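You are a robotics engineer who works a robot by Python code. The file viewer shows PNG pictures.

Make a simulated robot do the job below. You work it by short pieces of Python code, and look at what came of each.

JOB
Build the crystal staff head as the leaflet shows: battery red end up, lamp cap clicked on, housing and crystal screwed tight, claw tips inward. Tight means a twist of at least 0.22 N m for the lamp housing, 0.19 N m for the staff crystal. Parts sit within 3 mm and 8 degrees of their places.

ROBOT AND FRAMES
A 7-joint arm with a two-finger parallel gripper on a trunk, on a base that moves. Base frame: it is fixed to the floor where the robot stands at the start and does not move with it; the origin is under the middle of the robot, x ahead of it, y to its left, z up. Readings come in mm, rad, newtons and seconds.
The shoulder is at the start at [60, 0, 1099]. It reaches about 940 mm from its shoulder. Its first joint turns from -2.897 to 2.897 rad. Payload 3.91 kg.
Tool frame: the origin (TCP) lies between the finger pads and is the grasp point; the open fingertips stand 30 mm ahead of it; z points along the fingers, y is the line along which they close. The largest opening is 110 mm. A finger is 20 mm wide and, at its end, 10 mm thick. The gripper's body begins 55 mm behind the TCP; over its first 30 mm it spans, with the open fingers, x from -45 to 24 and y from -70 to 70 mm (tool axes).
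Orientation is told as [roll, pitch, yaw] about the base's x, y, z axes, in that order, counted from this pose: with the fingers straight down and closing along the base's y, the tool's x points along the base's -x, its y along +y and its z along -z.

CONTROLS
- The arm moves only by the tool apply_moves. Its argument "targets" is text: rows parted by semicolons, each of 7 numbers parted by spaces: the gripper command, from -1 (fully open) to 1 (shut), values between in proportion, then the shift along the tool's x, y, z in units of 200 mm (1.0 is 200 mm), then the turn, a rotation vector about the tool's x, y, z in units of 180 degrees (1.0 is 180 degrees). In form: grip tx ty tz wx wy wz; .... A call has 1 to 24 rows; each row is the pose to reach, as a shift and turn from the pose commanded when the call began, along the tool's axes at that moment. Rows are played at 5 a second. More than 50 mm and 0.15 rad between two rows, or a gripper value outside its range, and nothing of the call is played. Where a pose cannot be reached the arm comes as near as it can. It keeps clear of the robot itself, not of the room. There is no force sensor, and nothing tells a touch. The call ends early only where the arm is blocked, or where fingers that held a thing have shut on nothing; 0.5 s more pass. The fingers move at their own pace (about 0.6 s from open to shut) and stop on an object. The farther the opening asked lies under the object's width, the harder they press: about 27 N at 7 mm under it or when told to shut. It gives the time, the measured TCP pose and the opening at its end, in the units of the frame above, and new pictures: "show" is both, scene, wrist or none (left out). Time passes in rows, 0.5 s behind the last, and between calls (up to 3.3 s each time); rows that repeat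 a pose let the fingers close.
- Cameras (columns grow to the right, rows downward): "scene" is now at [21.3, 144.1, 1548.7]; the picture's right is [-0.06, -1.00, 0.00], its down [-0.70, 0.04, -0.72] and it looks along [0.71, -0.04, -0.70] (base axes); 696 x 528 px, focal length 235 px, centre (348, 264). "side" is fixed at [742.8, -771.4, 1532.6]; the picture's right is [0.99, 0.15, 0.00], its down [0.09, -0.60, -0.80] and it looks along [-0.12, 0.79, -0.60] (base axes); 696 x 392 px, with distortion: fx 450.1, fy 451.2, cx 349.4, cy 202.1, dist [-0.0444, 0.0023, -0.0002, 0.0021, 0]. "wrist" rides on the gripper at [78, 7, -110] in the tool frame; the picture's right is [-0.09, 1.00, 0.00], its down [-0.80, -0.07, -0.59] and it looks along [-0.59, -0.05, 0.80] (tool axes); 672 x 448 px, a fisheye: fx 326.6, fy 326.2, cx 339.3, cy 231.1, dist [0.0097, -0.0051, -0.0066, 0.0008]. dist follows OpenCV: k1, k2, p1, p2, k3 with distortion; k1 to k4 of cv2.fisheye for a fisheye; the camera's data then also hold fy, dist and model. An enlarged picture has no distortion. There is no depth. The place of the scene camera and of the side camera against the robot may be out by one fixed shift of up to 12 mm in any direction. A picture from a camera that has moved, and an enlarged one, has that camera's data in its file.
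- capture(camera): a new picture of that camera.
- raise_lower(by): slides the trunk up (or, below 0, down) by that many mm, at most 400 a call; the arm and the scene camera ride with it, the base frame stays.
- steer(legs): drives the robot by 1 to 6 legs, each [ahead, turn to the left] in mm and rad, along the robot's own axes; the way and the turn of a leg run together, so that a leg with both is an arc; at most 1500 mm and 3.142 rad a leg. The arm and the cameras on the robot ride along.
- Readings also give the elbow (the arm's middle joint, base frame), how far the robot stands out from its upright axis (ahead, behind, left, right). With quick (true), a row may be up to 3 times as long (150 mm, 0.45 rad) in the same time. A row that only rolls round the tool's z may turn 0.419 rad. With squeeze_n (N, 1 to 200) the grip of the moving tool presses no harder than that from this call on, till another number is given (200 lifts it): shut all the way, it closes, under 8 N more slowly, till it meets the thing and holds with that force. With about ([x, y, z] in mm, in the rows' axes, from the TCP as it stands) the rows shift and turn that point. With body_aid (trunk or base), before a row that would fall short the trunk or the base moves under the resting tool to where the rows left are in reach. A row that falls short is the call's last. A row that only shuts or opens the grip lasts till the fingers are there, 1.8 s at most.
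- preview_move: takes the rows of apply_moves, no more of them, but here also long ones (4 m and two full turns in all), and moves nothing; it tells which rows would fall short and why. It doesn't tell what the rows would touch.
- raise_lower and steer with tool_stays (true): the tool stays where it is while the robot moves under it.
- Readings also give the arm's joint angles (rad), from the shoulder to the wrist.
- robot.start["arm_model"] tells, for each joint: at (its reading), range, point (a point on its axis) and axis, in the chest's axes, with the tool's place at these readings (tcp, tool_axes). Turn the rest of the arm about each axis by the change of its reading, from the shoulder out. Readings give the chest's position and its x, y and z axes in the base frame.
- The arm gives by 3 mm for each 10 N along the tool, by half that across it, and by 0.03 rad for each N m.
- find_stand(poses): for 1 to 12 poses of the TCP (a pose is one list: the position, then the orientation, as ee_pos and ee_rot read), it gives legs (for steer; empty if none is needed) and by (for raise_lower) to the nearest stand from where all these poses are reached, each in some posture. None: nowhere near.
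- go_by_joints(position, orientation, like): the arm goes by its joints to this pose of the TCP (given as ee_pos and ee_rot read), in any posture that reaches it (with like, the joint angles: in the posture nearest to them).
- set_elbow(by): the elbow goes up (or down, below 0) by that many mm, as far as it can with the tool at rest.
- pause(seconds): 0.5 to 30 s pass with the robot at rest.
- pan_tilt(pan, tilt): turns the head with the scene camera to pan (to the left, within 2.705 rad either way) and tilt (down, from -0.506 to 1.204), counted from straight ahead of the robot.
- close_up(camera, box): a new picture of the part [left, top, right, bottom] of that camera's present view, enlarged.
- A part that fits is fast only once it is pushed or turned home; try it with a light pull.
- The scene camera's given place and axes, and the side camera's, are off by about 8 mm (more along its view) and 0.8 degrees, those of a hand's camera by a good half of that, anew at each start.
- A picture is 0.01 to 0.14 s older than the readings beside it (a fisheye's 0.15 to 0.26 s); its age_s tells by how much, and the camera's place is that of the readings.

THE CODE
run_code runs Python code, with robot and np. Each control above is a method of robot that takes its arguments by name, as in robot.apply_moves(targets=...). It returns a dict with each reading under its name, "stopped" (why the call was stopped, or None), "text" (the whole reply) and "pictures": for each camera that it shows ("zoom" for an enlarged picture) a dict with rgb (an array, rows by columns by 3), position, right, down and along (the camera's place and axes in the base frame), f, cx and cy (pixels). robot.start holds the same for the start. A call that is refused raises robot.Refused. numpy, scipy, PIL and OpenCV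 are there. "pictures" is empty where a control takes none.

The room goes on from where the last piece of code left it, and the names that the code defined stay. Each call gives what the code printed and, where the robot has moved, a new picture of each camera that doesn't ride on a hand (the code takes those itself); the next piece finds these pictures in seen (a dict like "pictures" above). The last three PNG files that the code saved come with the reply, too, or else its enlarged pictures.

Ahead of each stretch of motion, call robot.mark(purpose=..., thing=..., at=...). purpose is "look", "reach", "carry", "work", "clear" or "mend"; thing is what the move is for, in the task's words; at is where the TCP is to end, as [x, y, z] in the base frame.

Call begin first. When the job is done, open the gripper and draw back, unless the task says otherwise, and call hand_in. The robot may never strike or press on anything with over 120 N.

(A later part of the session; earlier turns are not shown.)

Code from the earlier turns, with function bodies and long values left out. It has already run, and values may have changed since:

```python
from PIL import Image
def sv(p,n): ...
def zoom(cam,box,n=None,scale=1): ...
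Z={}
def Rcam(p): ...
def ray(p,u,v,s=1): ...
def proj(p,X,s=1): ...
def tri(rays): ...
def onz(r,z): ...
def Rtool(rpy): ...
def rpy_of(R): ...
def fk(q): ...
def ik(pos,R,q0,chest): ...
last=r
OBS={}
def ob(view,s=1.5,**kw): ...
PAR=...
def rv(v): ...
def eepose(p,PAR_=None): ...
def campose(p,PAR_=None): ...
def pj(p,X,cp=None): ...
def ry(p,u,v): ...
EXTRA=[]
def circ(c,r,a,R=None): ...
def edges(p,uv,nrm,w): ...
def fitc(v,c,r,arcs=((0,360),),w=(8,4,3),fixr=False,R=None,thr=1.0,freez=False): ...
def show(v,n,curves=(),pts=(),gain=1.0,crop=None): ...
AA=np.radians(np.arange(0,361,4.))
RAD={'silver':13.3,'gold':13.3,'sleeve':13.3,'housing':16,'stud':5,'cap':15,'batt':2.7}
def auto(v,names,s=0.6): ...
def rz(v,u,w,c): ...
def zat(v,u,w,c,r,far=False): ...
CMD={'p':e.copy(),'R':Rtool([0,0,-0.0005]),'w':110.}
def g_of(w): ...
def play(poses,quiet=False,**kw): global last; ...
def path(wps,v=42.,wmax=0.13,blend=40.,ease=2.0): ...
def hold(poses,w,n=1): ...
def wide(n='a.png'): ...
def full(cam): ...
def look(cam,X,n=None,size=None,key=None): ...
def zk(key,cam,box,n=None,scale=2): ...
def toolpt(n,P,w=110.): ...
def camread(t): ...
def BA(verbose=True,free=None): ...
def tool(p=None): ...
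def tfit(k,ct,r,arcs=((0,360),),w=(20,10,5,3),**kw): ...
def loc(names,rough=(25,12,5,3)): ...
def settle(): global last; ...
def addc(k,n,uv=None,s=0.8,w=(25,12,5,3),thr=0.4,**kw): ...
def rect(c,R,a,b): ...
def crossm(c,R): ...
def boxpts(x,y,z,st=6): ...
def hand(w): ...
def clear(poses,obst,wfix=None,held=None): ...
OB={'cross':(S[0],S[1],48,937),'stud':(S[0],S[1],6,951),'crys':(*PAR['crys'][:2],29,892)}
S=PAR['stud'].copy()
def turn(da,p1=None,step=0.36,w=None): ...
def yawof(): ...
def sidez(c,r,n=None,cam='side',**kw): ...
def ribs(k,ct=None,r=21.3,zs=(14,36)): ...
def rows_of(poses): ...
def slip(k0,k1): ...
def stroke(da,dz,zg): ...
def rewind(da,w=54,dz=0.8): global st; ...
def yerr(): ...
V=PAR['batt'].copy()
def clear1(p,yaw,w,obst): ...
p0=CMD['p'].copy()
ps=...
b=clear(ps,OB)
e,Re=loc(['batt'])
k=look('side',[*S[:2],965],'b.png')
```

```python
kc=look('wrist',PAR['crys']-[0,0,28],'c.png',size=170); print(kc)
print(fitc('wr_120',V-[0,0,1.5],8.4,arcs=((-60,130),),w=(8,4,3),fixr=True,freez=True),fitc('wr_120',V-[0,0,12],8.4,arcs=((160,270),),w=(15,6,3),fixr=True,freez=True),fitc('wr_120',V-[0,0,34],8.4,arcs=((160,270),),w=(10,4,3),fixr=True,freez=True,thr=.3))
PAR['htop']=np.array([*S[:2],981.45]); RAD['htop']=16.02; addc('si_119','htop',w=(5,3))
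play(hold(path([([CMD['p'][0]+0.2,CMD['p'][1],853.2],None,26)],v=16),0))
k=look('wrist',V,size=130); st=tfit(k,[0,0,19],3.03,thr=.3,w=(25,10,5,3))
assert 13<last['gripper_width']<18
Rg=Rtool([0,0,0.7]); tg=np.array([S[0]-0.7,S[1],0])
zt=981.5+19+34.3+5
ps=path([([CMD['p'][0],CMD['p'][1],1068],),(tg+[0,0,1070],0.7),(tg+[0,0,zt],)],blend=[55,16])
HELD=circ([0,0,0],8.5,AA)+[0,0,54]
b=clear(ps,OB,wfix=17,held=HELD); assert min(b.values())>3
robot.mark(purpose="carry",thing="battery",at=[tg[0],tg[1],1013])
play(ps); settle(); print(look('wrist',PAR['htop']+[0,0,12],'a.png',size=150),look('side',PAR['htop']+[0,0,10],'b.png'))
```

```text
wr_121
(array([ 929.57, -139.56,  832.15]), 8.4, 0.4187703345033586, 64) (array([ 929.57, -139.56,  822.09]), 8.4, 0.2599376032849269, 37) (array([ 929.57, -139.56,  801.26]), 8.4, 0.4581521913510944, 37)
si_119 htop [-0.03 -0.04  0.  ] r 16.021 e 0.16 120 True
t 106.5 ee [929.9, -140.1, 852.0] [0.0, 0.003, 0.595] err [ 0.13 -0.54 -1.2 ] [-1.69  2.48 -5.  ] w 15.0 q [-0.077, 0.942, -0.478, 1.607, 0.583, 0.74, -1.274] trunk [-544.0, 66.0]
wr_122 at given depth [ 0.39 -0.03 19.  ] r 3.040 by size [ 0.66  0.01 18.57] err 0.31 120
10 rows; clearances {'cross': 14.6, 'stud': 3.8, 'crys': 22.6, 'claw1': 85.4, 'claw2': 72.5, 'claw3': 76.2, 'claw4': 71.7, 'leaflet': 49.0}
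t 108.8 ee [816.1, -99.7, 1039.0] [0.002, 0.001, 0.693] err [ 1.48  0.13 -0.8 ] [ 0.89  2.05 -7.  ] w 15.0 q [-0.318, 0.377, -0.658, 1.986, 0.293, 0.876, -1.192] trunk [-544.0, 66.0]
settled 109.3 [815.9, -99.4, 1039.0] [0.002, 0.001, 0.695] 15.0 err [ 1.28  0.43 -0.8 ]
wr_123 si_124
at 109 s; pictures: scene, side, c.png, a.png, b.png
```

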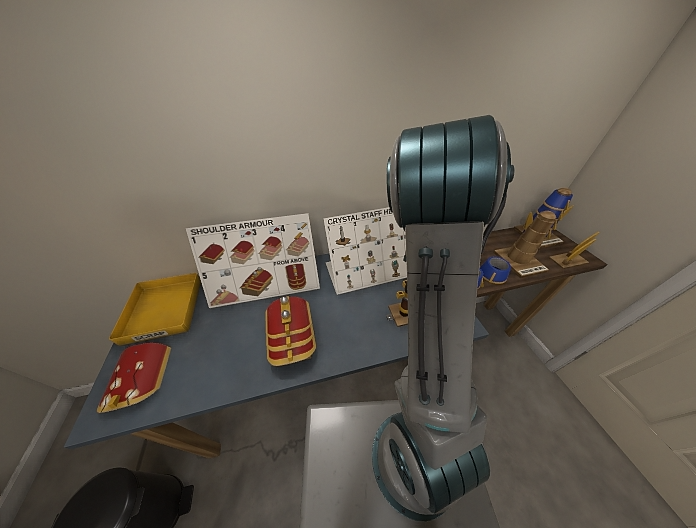

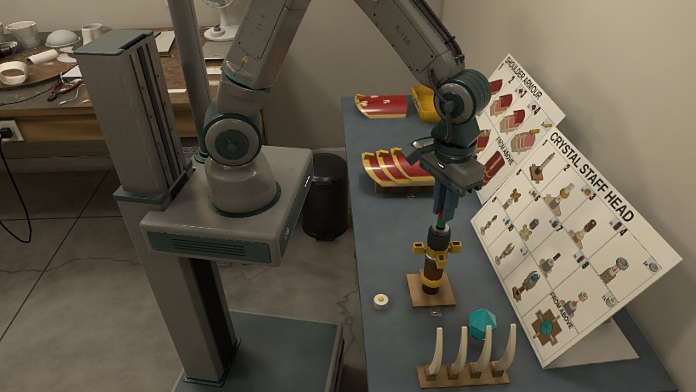

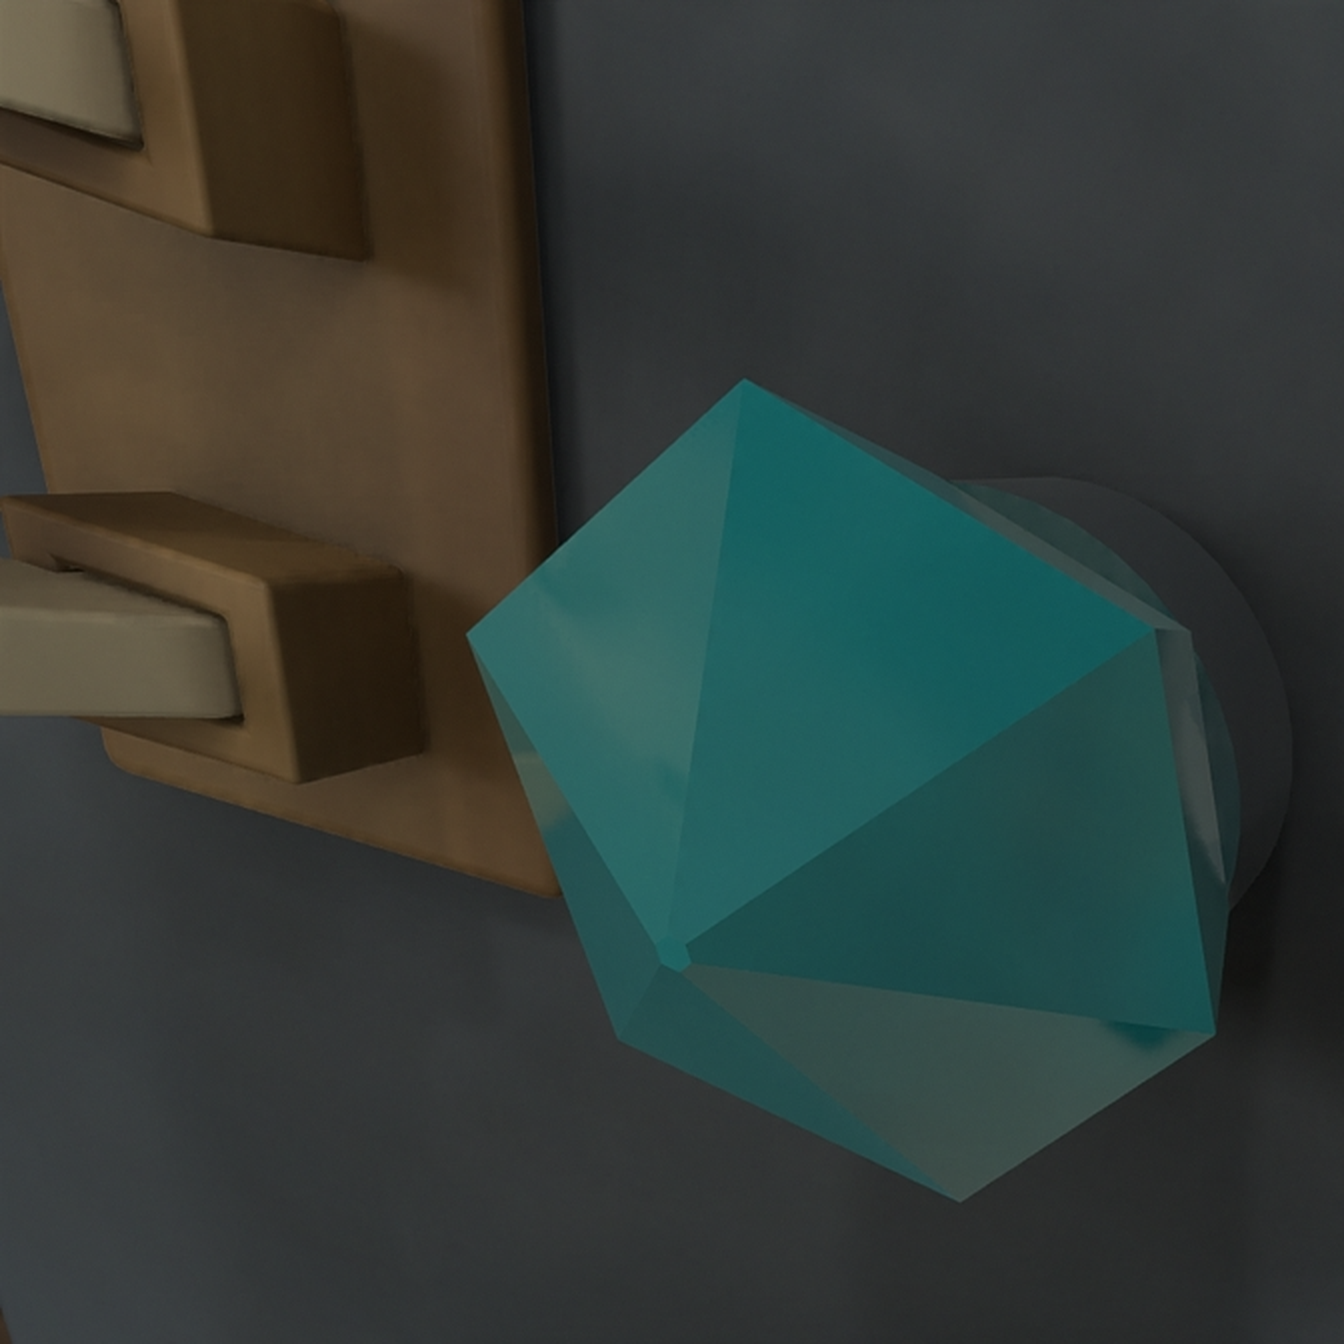

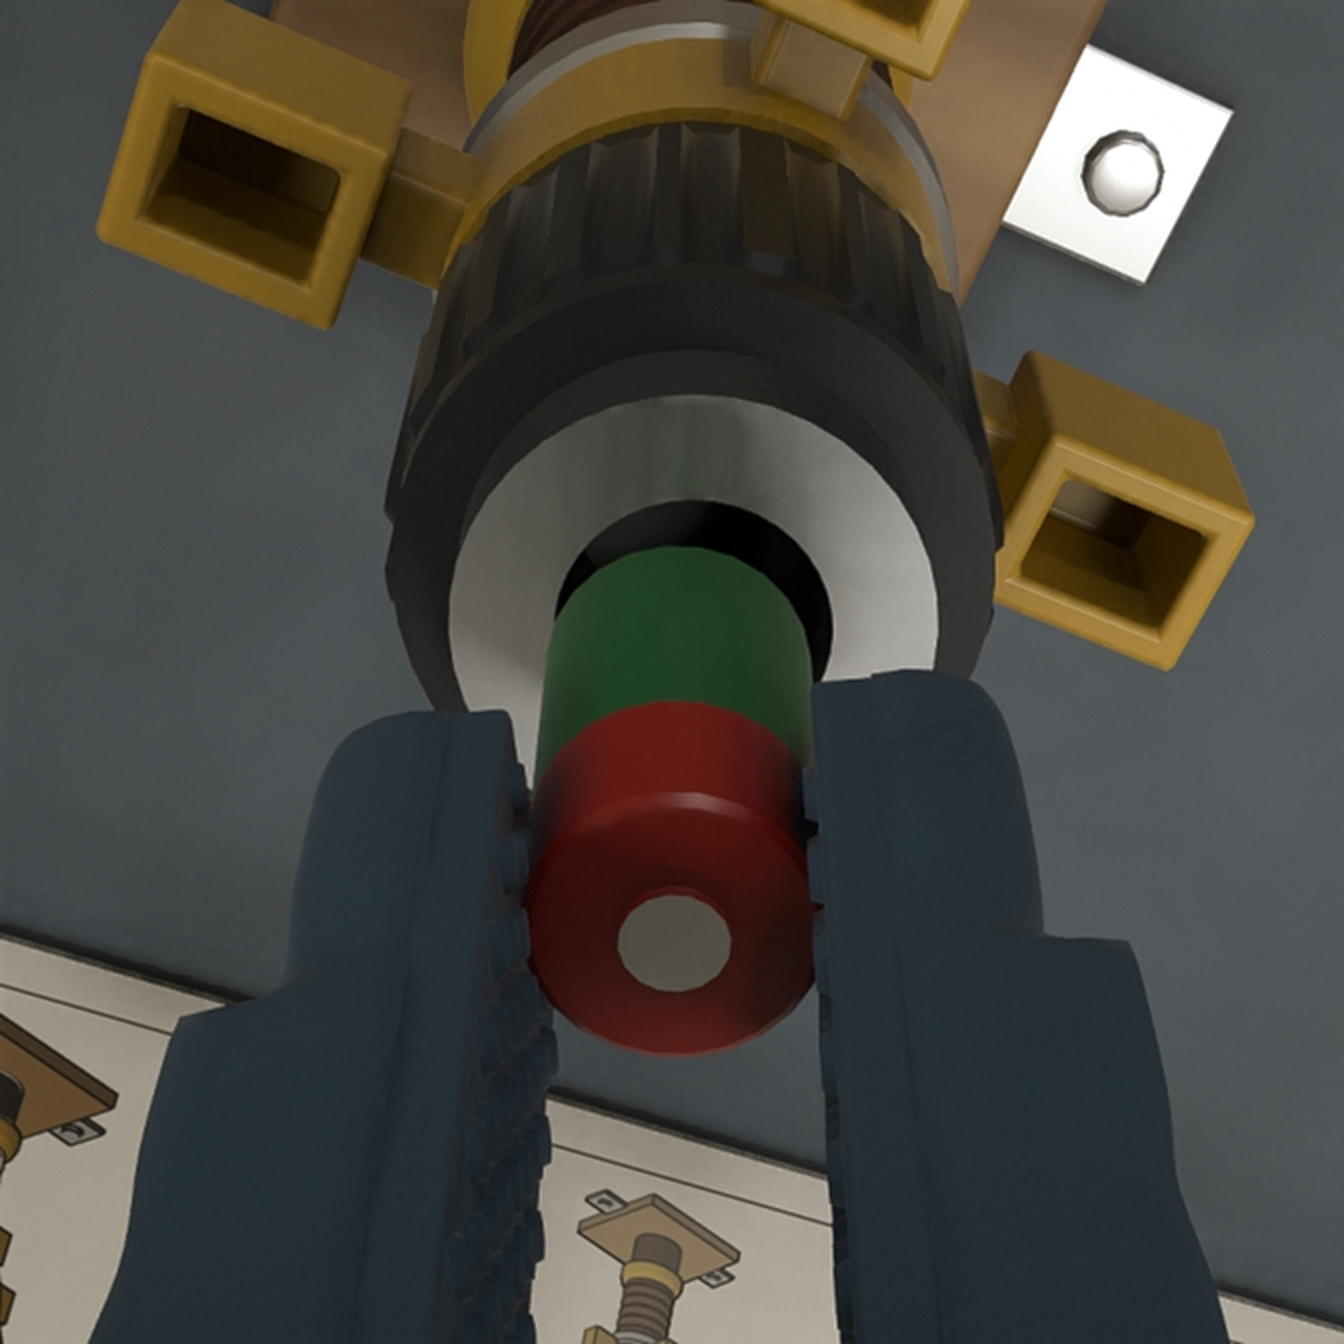

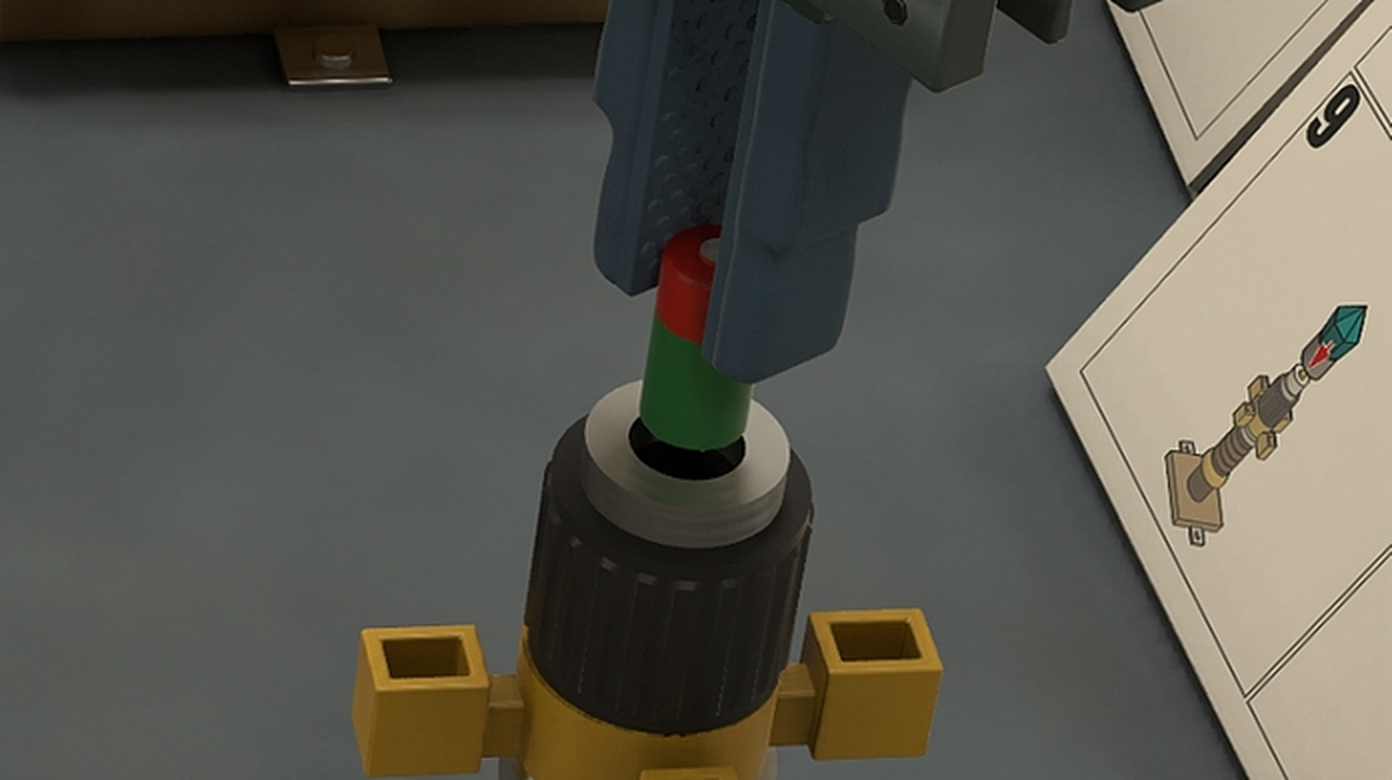

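```python
addc('wr_123','htop',w=(25,12,5,3),arcs=((120,320),)); ob('wr_123',2,scrL=(1124,174),tabL1=(1233,112),tabL2=(1143,284))
e,Re=loc(['cap'])
def sil(k,c,r,zs,w=(12,5,3),R=None):
    "lateral offset (vector) of an upright cylinder's axis from c as seen in view k"
    p=Z[k]; o,_=campose(p); c=np.array(c[:2],float); v=c-o[:2]; D=np.linalg.norm(v); v/=D; l=np.array([-v[1],v[0]]); res=[]
    for s in (1,-1):
        off=s*r
        for ww in w:
            X=np.array([[*(c+l*off),z] for z in zs]); uv=pj(p,X); g=pj(p,X+[*l,0])-uv; t=pj(p,X+[0,0,1])-uv; t/=np.linalg.norm(t,axis=1)[:,None]; n=np.c_[t[:,1],-t[:,0]]
            E,gg=edges(p,uv,n,ww); off+=np.median(((E-uv)*n).sum(1)/(g*n).sum(1))
        res.append(off)
    print(k,'dir',l,'offset %.2f radius %.2f'%((res[0]+res[1])/2,(res[0]-res[1])/2)); return l,(res[0]+res[1])/2
a=sil('wr_123',PAR['htop'],8.4,np.arange(987,989.5,.5),w=(25,8,3)); b=sil('si_124',PAR['htop'],8.4,np.arange(988,992,.5))
d=np.linalg.solve([a[0],b[0]],[a[1],b[1]]); print(d)
st=tfit('wr_123',[0.4,0,19],3.02,thr=.3); print(e+Re@[0.4,0,53.3]-PAR['htop'])
```

```text
wr_123 htop [-0.32  0.98  0.  ] r 15.953 e 0.17 67 True
wr_125 cap [0.28 1.45 0.  ] r 14.491 e 0.22 42 False
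cost 89.1 694 6
cost 89.1 694 6
('ee', 109.3) [ 0.27 -1.    0.34 -1.06  1.56  0.26] +- [0.21 0.14 0.48 0.67 0.82 1.03]
ee [ 816.17 -100.4  1039.34] minus cmd [ 1.55 -0.57 -0.46] rot err [-0.18  3.61 -4.75]
wr_123 dir [-0.56  0.83] offset -0.62 radius 8.82
si_124 dir [-0.99  0.12] offset -0.14 radius 8.35
[ 0.05 -0.72]
wr_123 at given depth [ 0.41 -0.03 19.  ] r 3.043 by size [ 0.99  0.04 18.06] err 0.21 120
[ 0.35 -0.84  4.59]
at 109 s; pictures: 282_zoom.png
```

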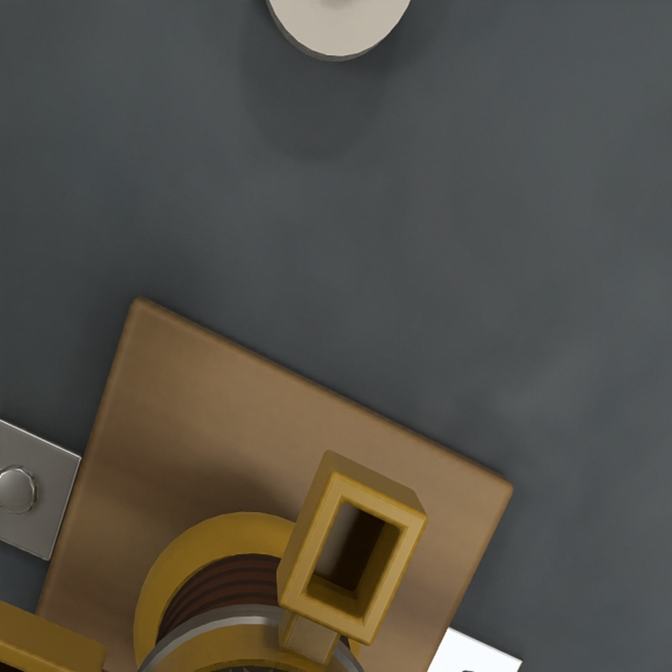

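```python
p0=CMD['p']+[-0.2,0.8,0]
play(path([(p0-[0,0,2],),([p0[0],p0[1],1029],)],v=5,blend=1))
k=look('wrist',tool()[0]-[0,0,25],size=130); g=tfit(k,[0.4,0,19],3.04,thr=.3)
if abs(last['ee_pos'][2]-1029)<2.2 and abs(g[2]-19)<1.5:
    play(path([([p0[0],p0[1],1012.8],)],v=7))
settle(); print(look('wrist',PAR['htop'],'a.png',size=150),look('side',PAR['htop']+[0,0,5],'b.png'))
```

```text
t 110.6 ee [815.1, -98.6, 1028.5] [0.002, 0.001, 0.693] err [ 0.68  0.43 -0.5 ] [ 0.89  2.05 -7.  ] w 15.0 q [-0.333, 0.4, -0.675, 2.0, 0.325, 0.853, -1.215] trunk [-544.0, 66.0]
wr_126 at given depth [ 0.44 -0.05 19.  ] r 3.037 by size [ 0.38 -0.05 19.11] err 0.30 120
t 111.8 ee [815.5, -99.1, 1013.9] [0.001, 0.001, 0.695] err [ 1.08 -0.07  1.1 ] [ 0.12  1.41 -5.  ] w 15.0 q [-0.316, 0.424, -0.654, 2.016, 0.349, 0.815, -1.236] trunk [-544.0, 66.0]
settled 112.3 [815.3, -99.2, 1013.6] [0.002, 0.001, 0.695] 15.0 err [ 0.88 -0.17  0.8 ]
wr_127 si_128
at 112 s; pictures: scene, side, a.png, b.png
```

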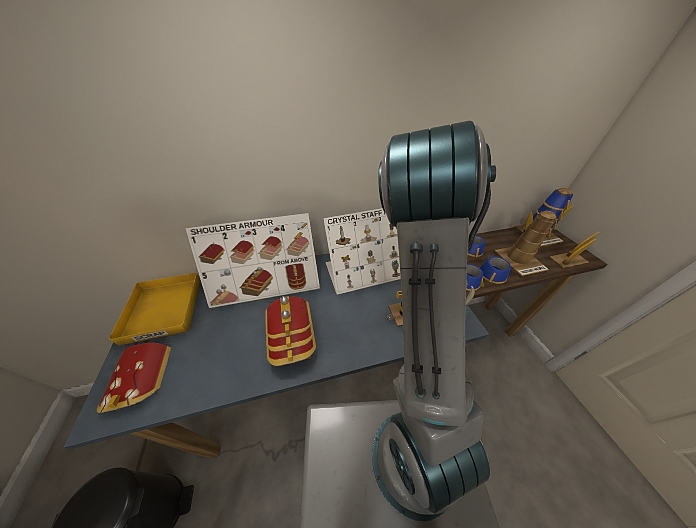

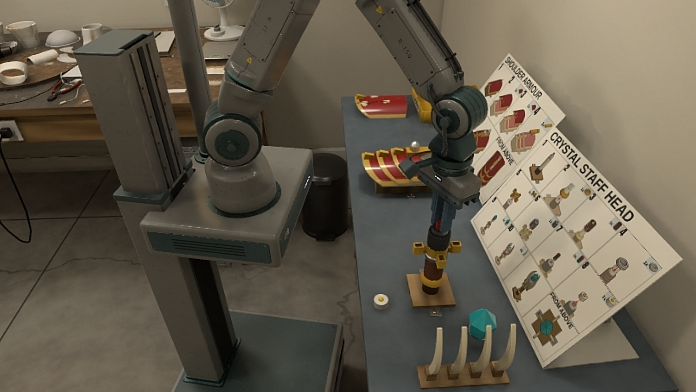

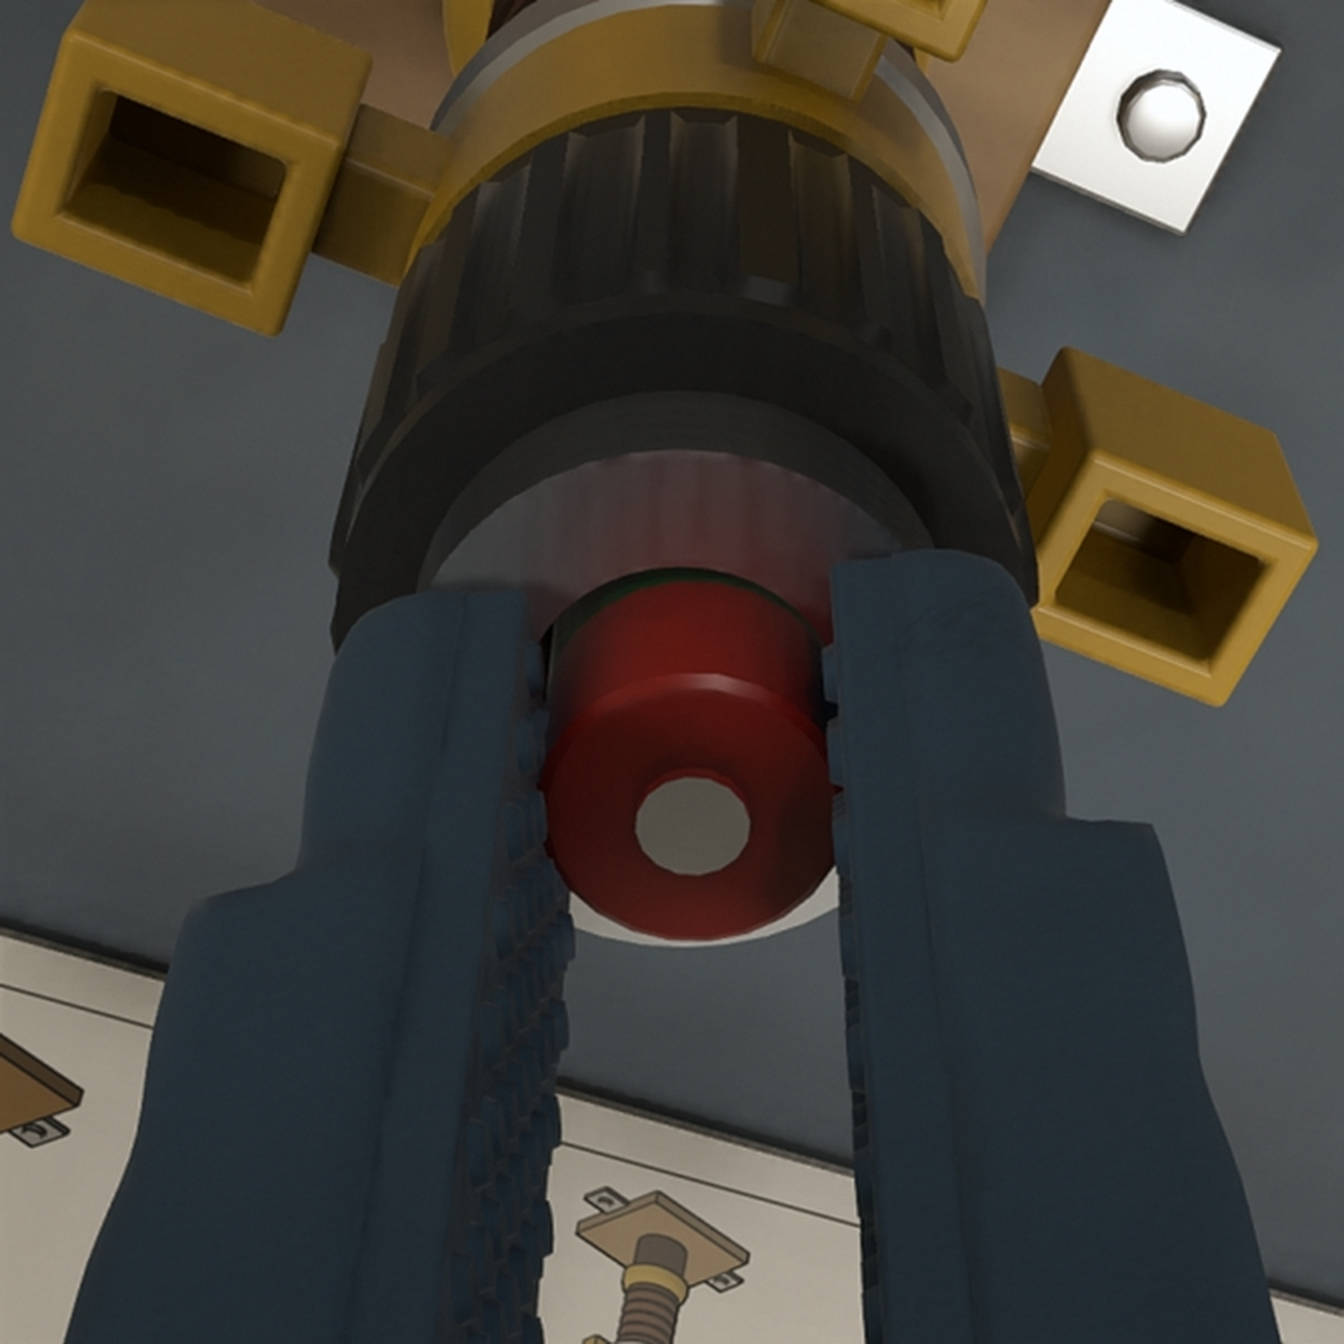

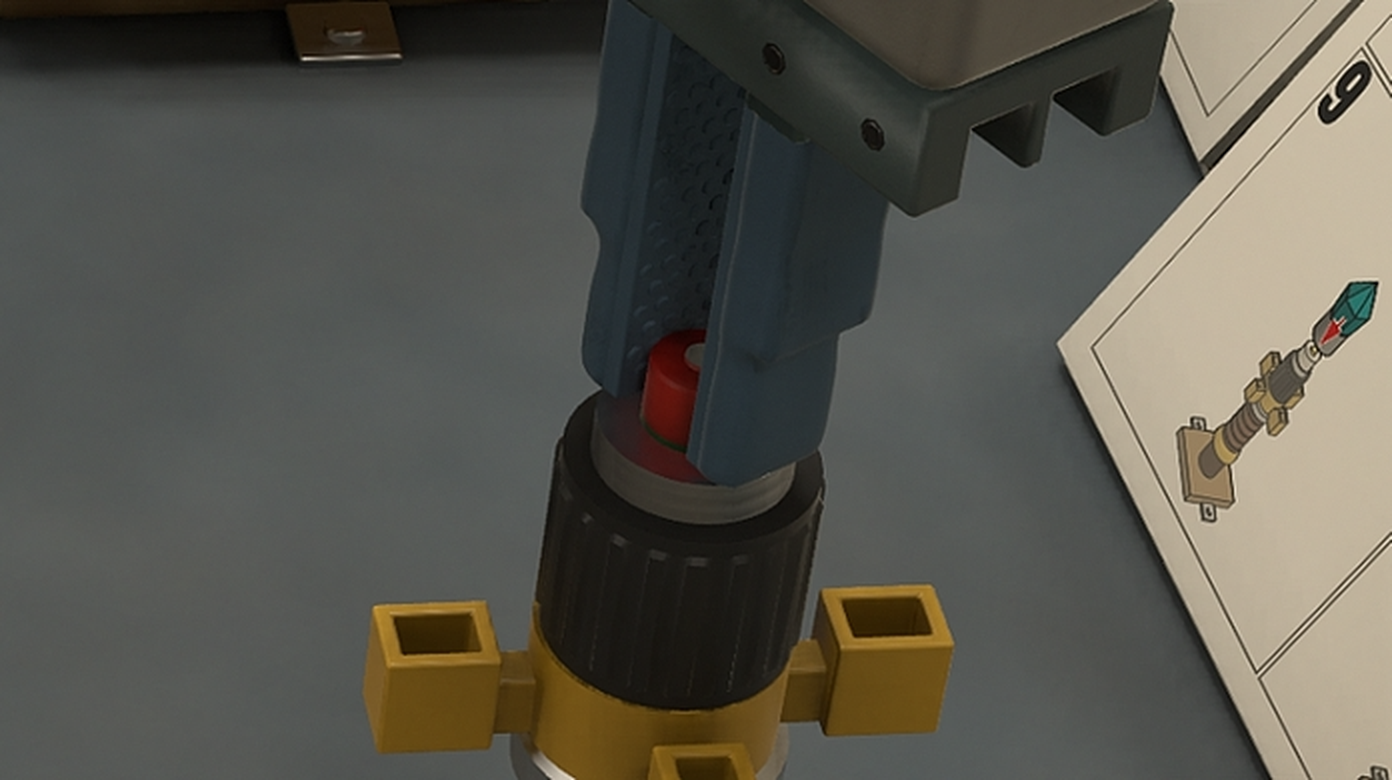

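```python
V=PAR['cap'].copy(); p0=CMD['p'].copy(); OB['bat']=(S[0],S[1],8.5,994)
robot.mark(purpose="clear",thing="battery",at=list(p0))
play(hold([],32))
ps=path([([p0[0],p0[1],1050],0.7,40),([V[0],V[1],1020],0.7,46),([V[0],V[1],868],)],blend=[20,45]); b=clear(ps,OB); clear1([V[0],V[1],832],0.7,44,OB)
assert min(b.values())>2.5
robot.mark(purpose="reach",thing="lamp cap",at=[V[0],V[1],833])
play(ps); settle(); e,Re=loc(['cap']); print(V-e)
print(look('wrist',V,'a.png',size=150)); sidez([*S[:2],991],3.04,'b.png')
```

```text
t 112.9 ee [815.4, -99.2, 1013.6] [0.002, 0.004, 0.704] err [ 0.98 -0.17  0.8 ] [-1.06  4.35  4.  ] w 32.2 q [-0.312, 0.426, -0.653, 2.016, 0.347, 0.813, -1.243] trunk [-544.0, 66.0]
9 rows; clearances {'cross': 16.5, 'stud': 5.9, 'crys': 116.2, 'claw1': 117.8, 'claw2': 137.1, 'claw3': 157.4, 'claw4': 183.2, 'bat': 8.0, 'leaflet': 213.6}
yaw 0.7 1 rows; clearances {'cross': 16.2, 'stud': 42.1, 'crys': 112.0, 'claw1': 117.8, 'claw2': 137.1, 'claw3': 157.4, 'claw4': 183.2, 'bat': 55.6, 'leaflet': 239.0}
t 115.2 ee [715.3, -147.4, 868.6] [0.0, 0.004, 0.702] err [0.96 1.6  0.6 ] [-2.58  3.06  2.  ] w 45.1 q [0.089, 0.593, -0.375, 2.328, 0.682, 0.325, -1.766] trunk [-544.0, 66.0]
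settled 115.7 [715.5, -147.8, 868.6] [0.0, 0.004, 0.702] 45.1 err [1.16 1.2  0.6 ]
wr_129 cap [0.65 0.45 0.  ] r 14.535 e 0.32 120 True
cost 90.8 708 6
cost 90.8 708 6
('ee', 115.7) [-0.38 -0.3  -0.7   0.7  -0.19  0.84] +- [0.24 0.17 0.58 1.11 1.06 1.12]
ee [ 715.12 -148.1   867.9 ] minus cmd [ 0.78  0.9  -0.1 ] rot err [-1.89  2.86  2.84]
[ -0.78  -0.9  -53.06]
wr_130
si_131 on axis [ -0.65   0.08 991.97] e 0.11 120
at 116 s; pictures: scene, side, a.png, b.png
```

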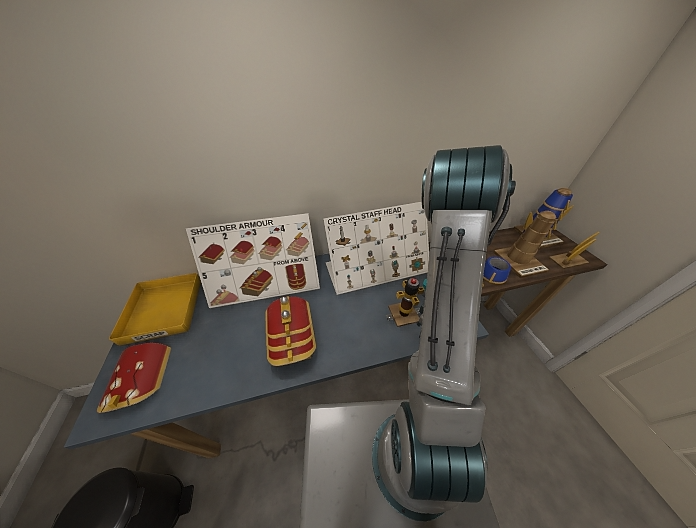

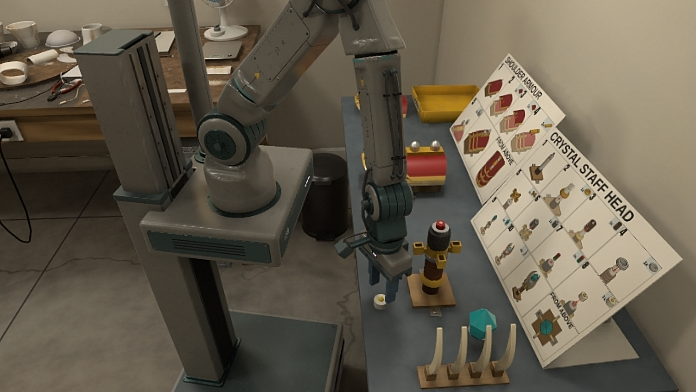

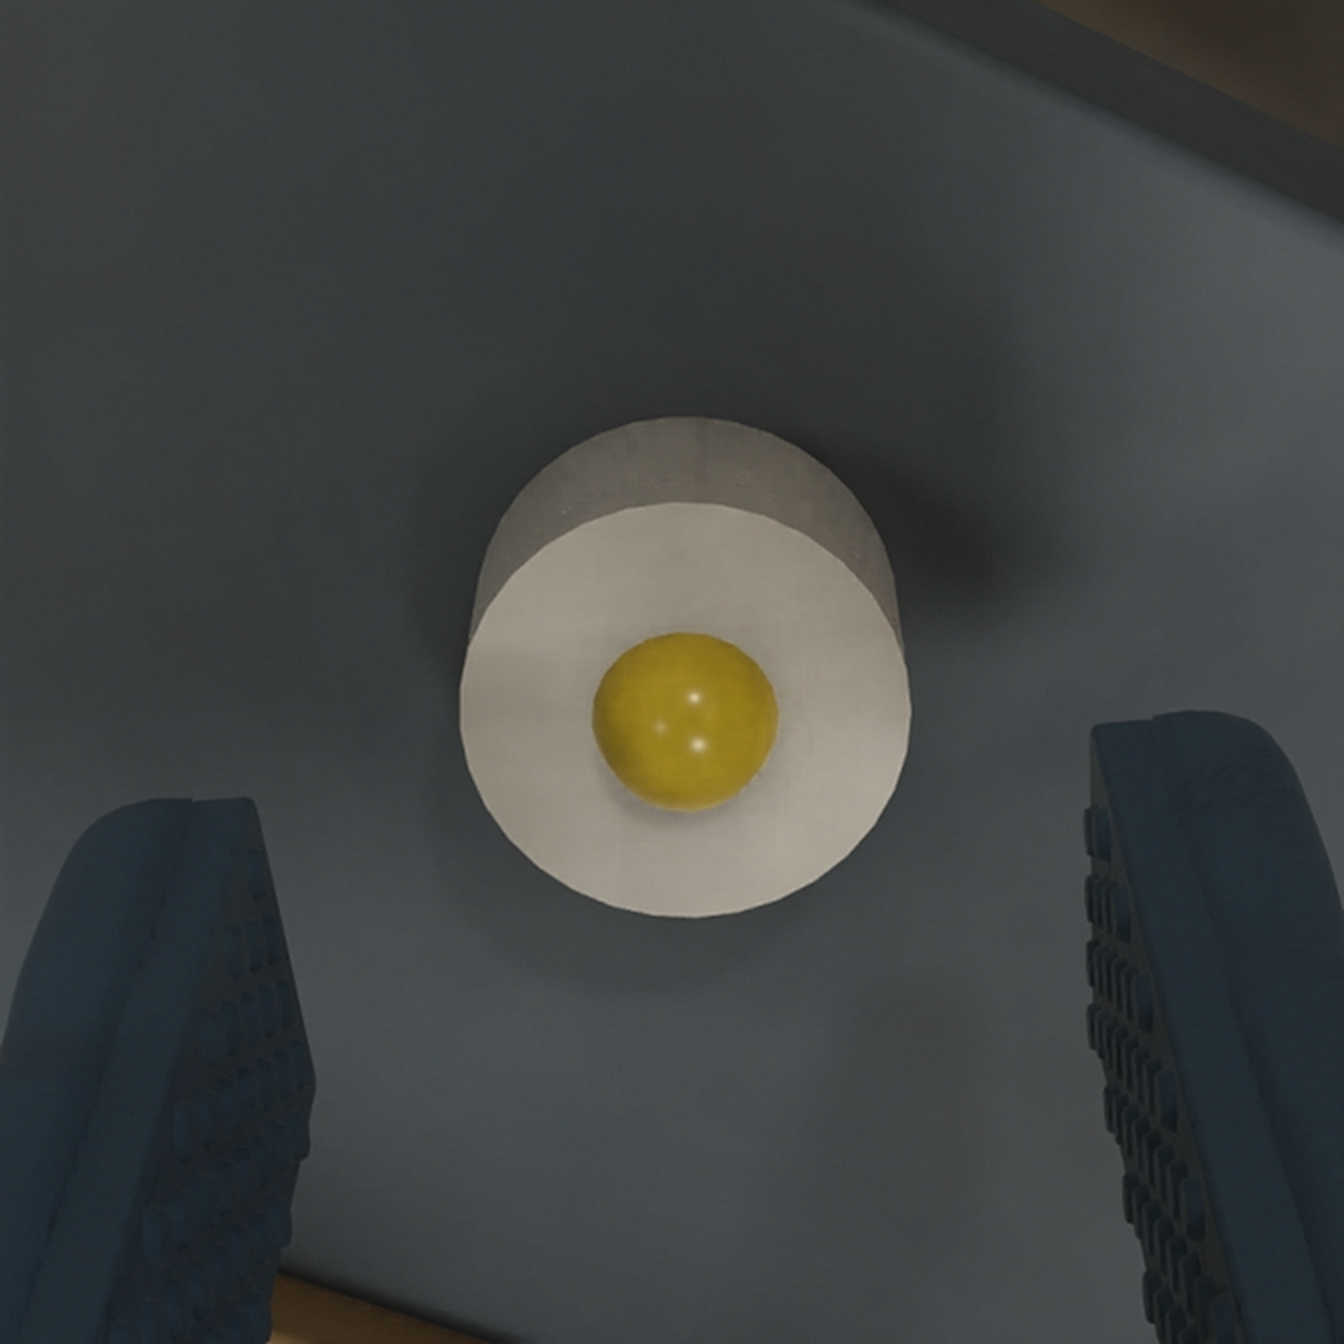

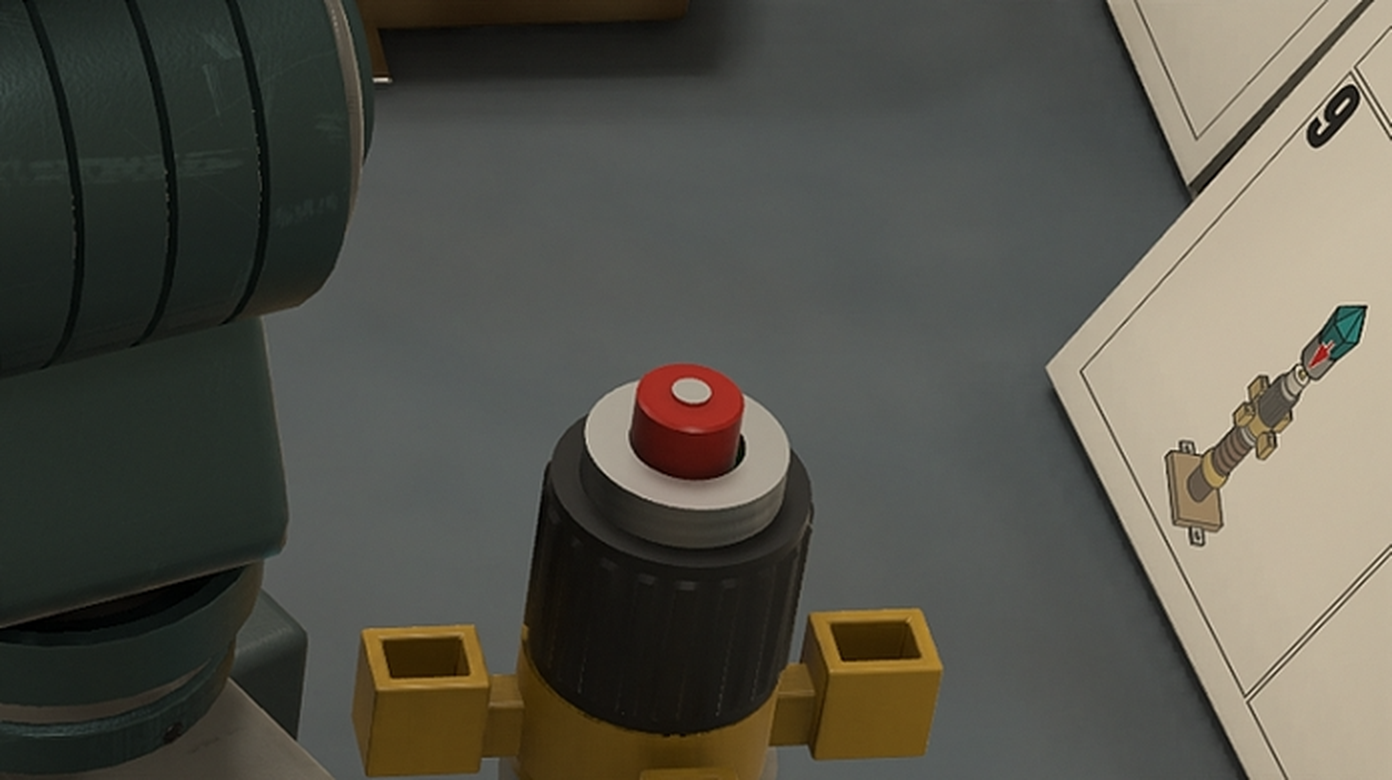

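```python
play(hold(path([([CMD['p'][0]-0.8,CMD['p'][1]-0.9,832.2],None,40)],v=20),0))
k=look('wrist',V,size=130); st=tfit(k,[0,0,17.4],14.53,thr=.3,w=(25,10,5,3))
assert 25<last['gripper_width']<30
tg=np.array([S[0]-0.9,S[1]+0.4,0])-CMD['R']@[st[0],st[1],0]
zt=992+4+15+st[2]
ps=path([([CMD['p'][0],CMD['p'][1],1055],),(tg+[0,0,1060],0.7),(tg+[0,0,zt],)],blend=[55,16])
b=clear(ps,OB,wfix=29,held=circ([0,0,0],14.6,AA)+[0,0,st[2]+15]); assert min(b.values())>3
robot.mark(purpose="carry",thing="lamp cap",at=[tg[0],tg[1],1014])
play(ps); settle(); kw=look('wrist',PAR['htop'],'a.png',size=170); ks=look('side',PAR['htop']+[0,0,10],'b.png'); print(kw,ks)
st=tfit(kw,st,14.53,thr=.3,w=(10,5,3))
```

```text
t 117.4 ee [714.2, -151.4, 831.5] [-0.005, -0.003, 0.702] err [ 0.66 -1.5  -0.7 ] [-1.89 -5.52  1.99] w 27.9 q [0.227, 0.677, -0.227, 2.32, 0.747, 0.208, -1.845] trunk [-544.0, 66.0]
wr_132 at given depth [-1.36 -0.09 17.4 ] r 14.588 by size [-1.04 -0.06 16.91] err 0.46 120
10 rows; clearances {'cross': 17.7, 'stud': 14.0, 'crys': 112.6, 'claw1': 117.6, 'claw2': 136.9, 'claw3': 157.4, 'claw4': 183.4, 'bat': 4.8, 'leaflet': 220.7}
t 119.8 ee [814.8, -100.2, 1029.7] [0.001, 0.001, 0.702] err [ 1.22 -0.14  1.79] [0.12 1.41 2.  ] w 27.9 q [-0.342, 0.396, -0.686, 2.007, 0.332, 0.848, -1.23] trunk [-544.0, 66.0]
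settled 120.3 [814.4, -100.1, 1030.0] [0.001, 0.001, 0.702] 27.9 err [ 0.82 -0.04  2.09]
wr_133 si_134
wr_133 at given depth [-1.06 -0.01 16.91] r 14.520 by size [-1.12 -0.01 16.99] err 0.43 119
at 120 s; pictures: scene, side, a.png, b.png
```

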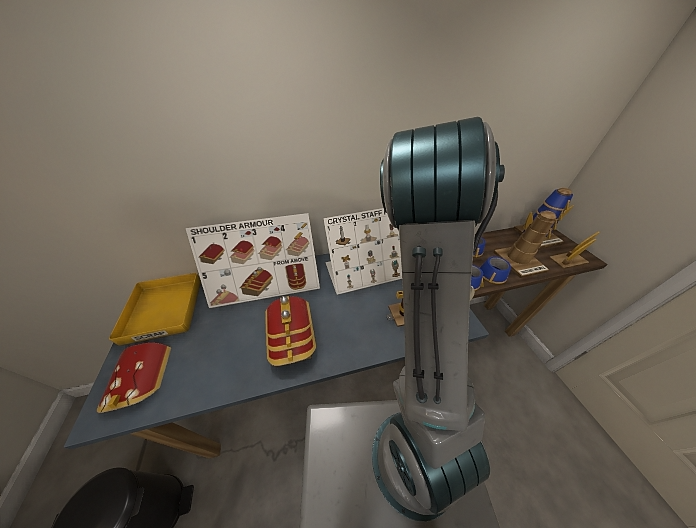

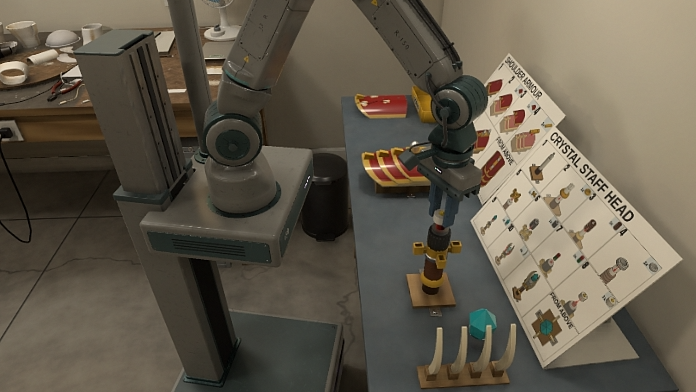

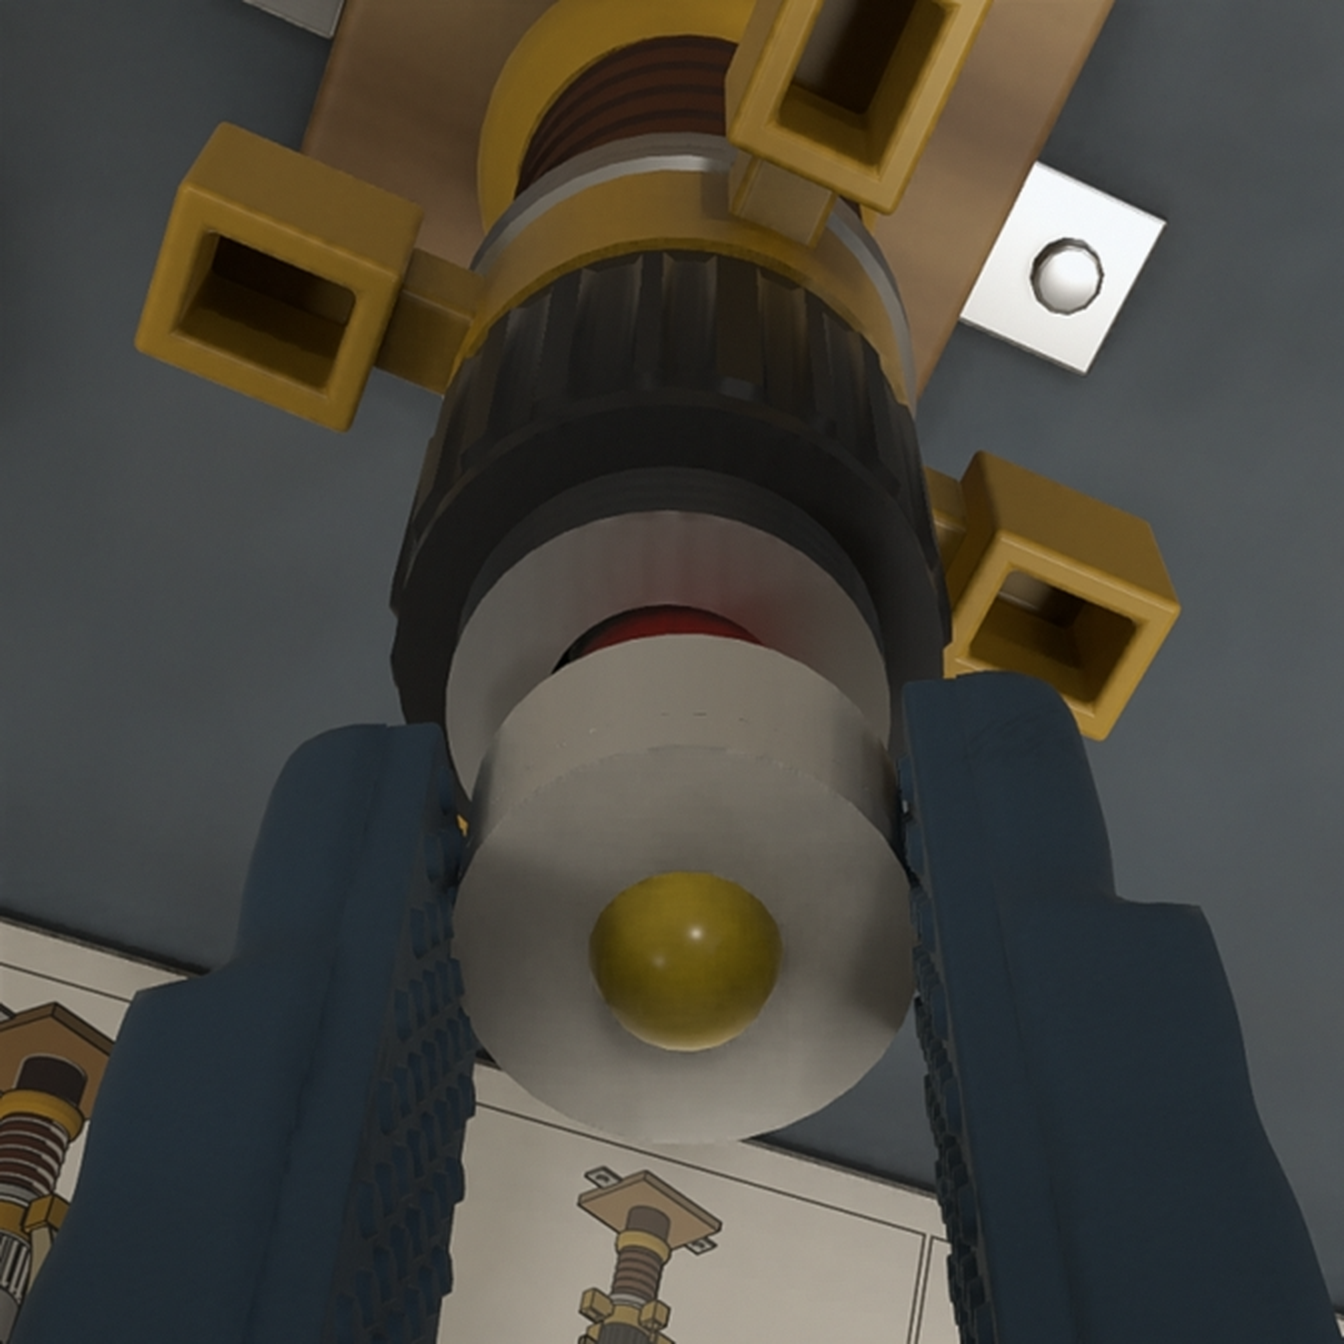

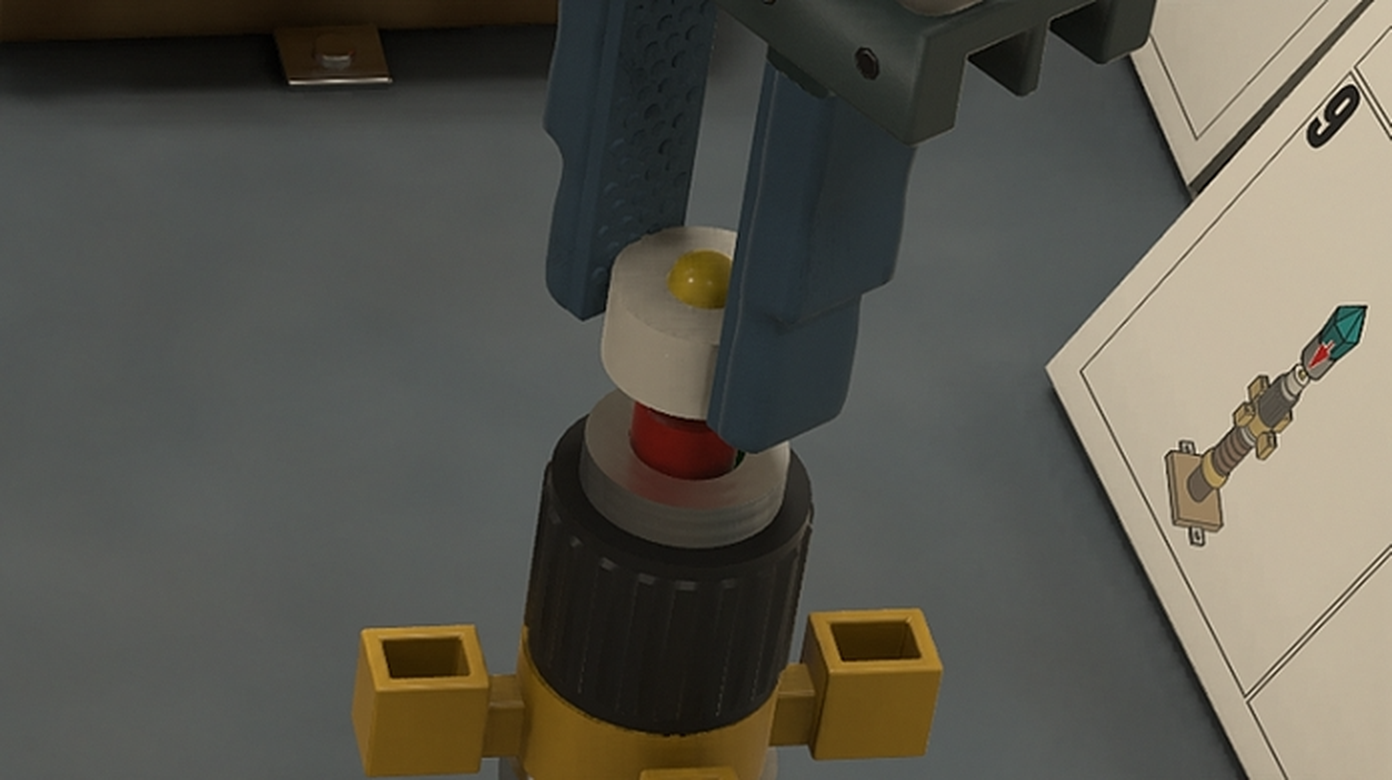

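```python
addc(kw,'htop',w=(25,12,5,3),arcs=((125,310),)); ob(kw,2,scrL=(1068,276),tabL1=(1166,222),tabL2=(1085,373))
key=('ee',last['time_s']); BA([key],free=[key]); e,Re=tool()
c,r,er,m=fitc(ks,e+Re@st,14.53,arcs=((80,270),),w=(10,5,3),thr=.2,fixr=True); print(c-(e+Re@st),er,m)
PAR['T_cap']=st.copy(); OBS[(ks,'T_cap')]=(pj(ks,c),1.0); EXTRA.append(lambda P,s0=st.copy():(P['T_cap']-s0)/0.15)
BA([key],free=[key]); e,Re=tool(); d=e+Re@(st+[0,0,15])-PAR['htop']; print(d,e-CMD['p'])
```

```text
wr_133 htop [ 0.89 -0.7   0.  ] r 16.094 e 0.20 62 True
cost 95.1 728 6
('ee', 120.3) [-0.63  0.93 -0.78 -0.18 -1.84 -0.13] +- [0.24 0.15 0.5  0.74 0.88 1.04]
[-0.17  0.06  0.  ] 0.3052609863406979 64
cost 95.5 733 6
('ee', 120.3) [-0.71  0.89 -0.65 -0.17 -2.09 -0.14] +- [0.11 0.1  0.21 0.73 0.77 1.04]
[-0.75  1.32 15.91] [0.11 0.85 1.45]
at 120 s; pictures: none, as the robot has not moved
```

```python
def capz(zg=996.5,n='b.png'):
    z=sidez([*S[:2],zg],14.53,n,arcs=((80,270),),thr=.2); k=look('wrist',tool()[0]-[0,0,22],'a.png',size=150); tfit(k,st,14.53,thr=.3,w=(20,10,5,3)); return z
p0=CMD['p']+[0.6,-1.3,0]
play(path([(p0-[0,0,3],),(p0-[0,0,16],)],v=5,blend=1)); settle(); capz()
```

```text
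t 121.5 ee [814.7, -101.6, 1014.3] [-0.001, 0.001, 0.702] err [ 0.52 -0.24  2.39] [-1.41  0.12  2.  ] w 27.9 q [-0.319, 0.422, -0.667, 2.019, 0.356, 0.813, -1.257] trunk [-544.0, 66.0]
settled 122.0 [814.8, -101.5, 1014.3] [-0.001, 0.001, 0.702] 27.9 err [ 0.62 -0.14  2.39]
si_135 on axis [ -0.2    0.02 997.36] e 0.38 64
wr_136 at given depth [-1.18  0.01 16.99] r 14.560 by size [-1.02  0.03 16.74] err 0.56 119
at 122 s; pictures: scene, side, b.png, a.png
```

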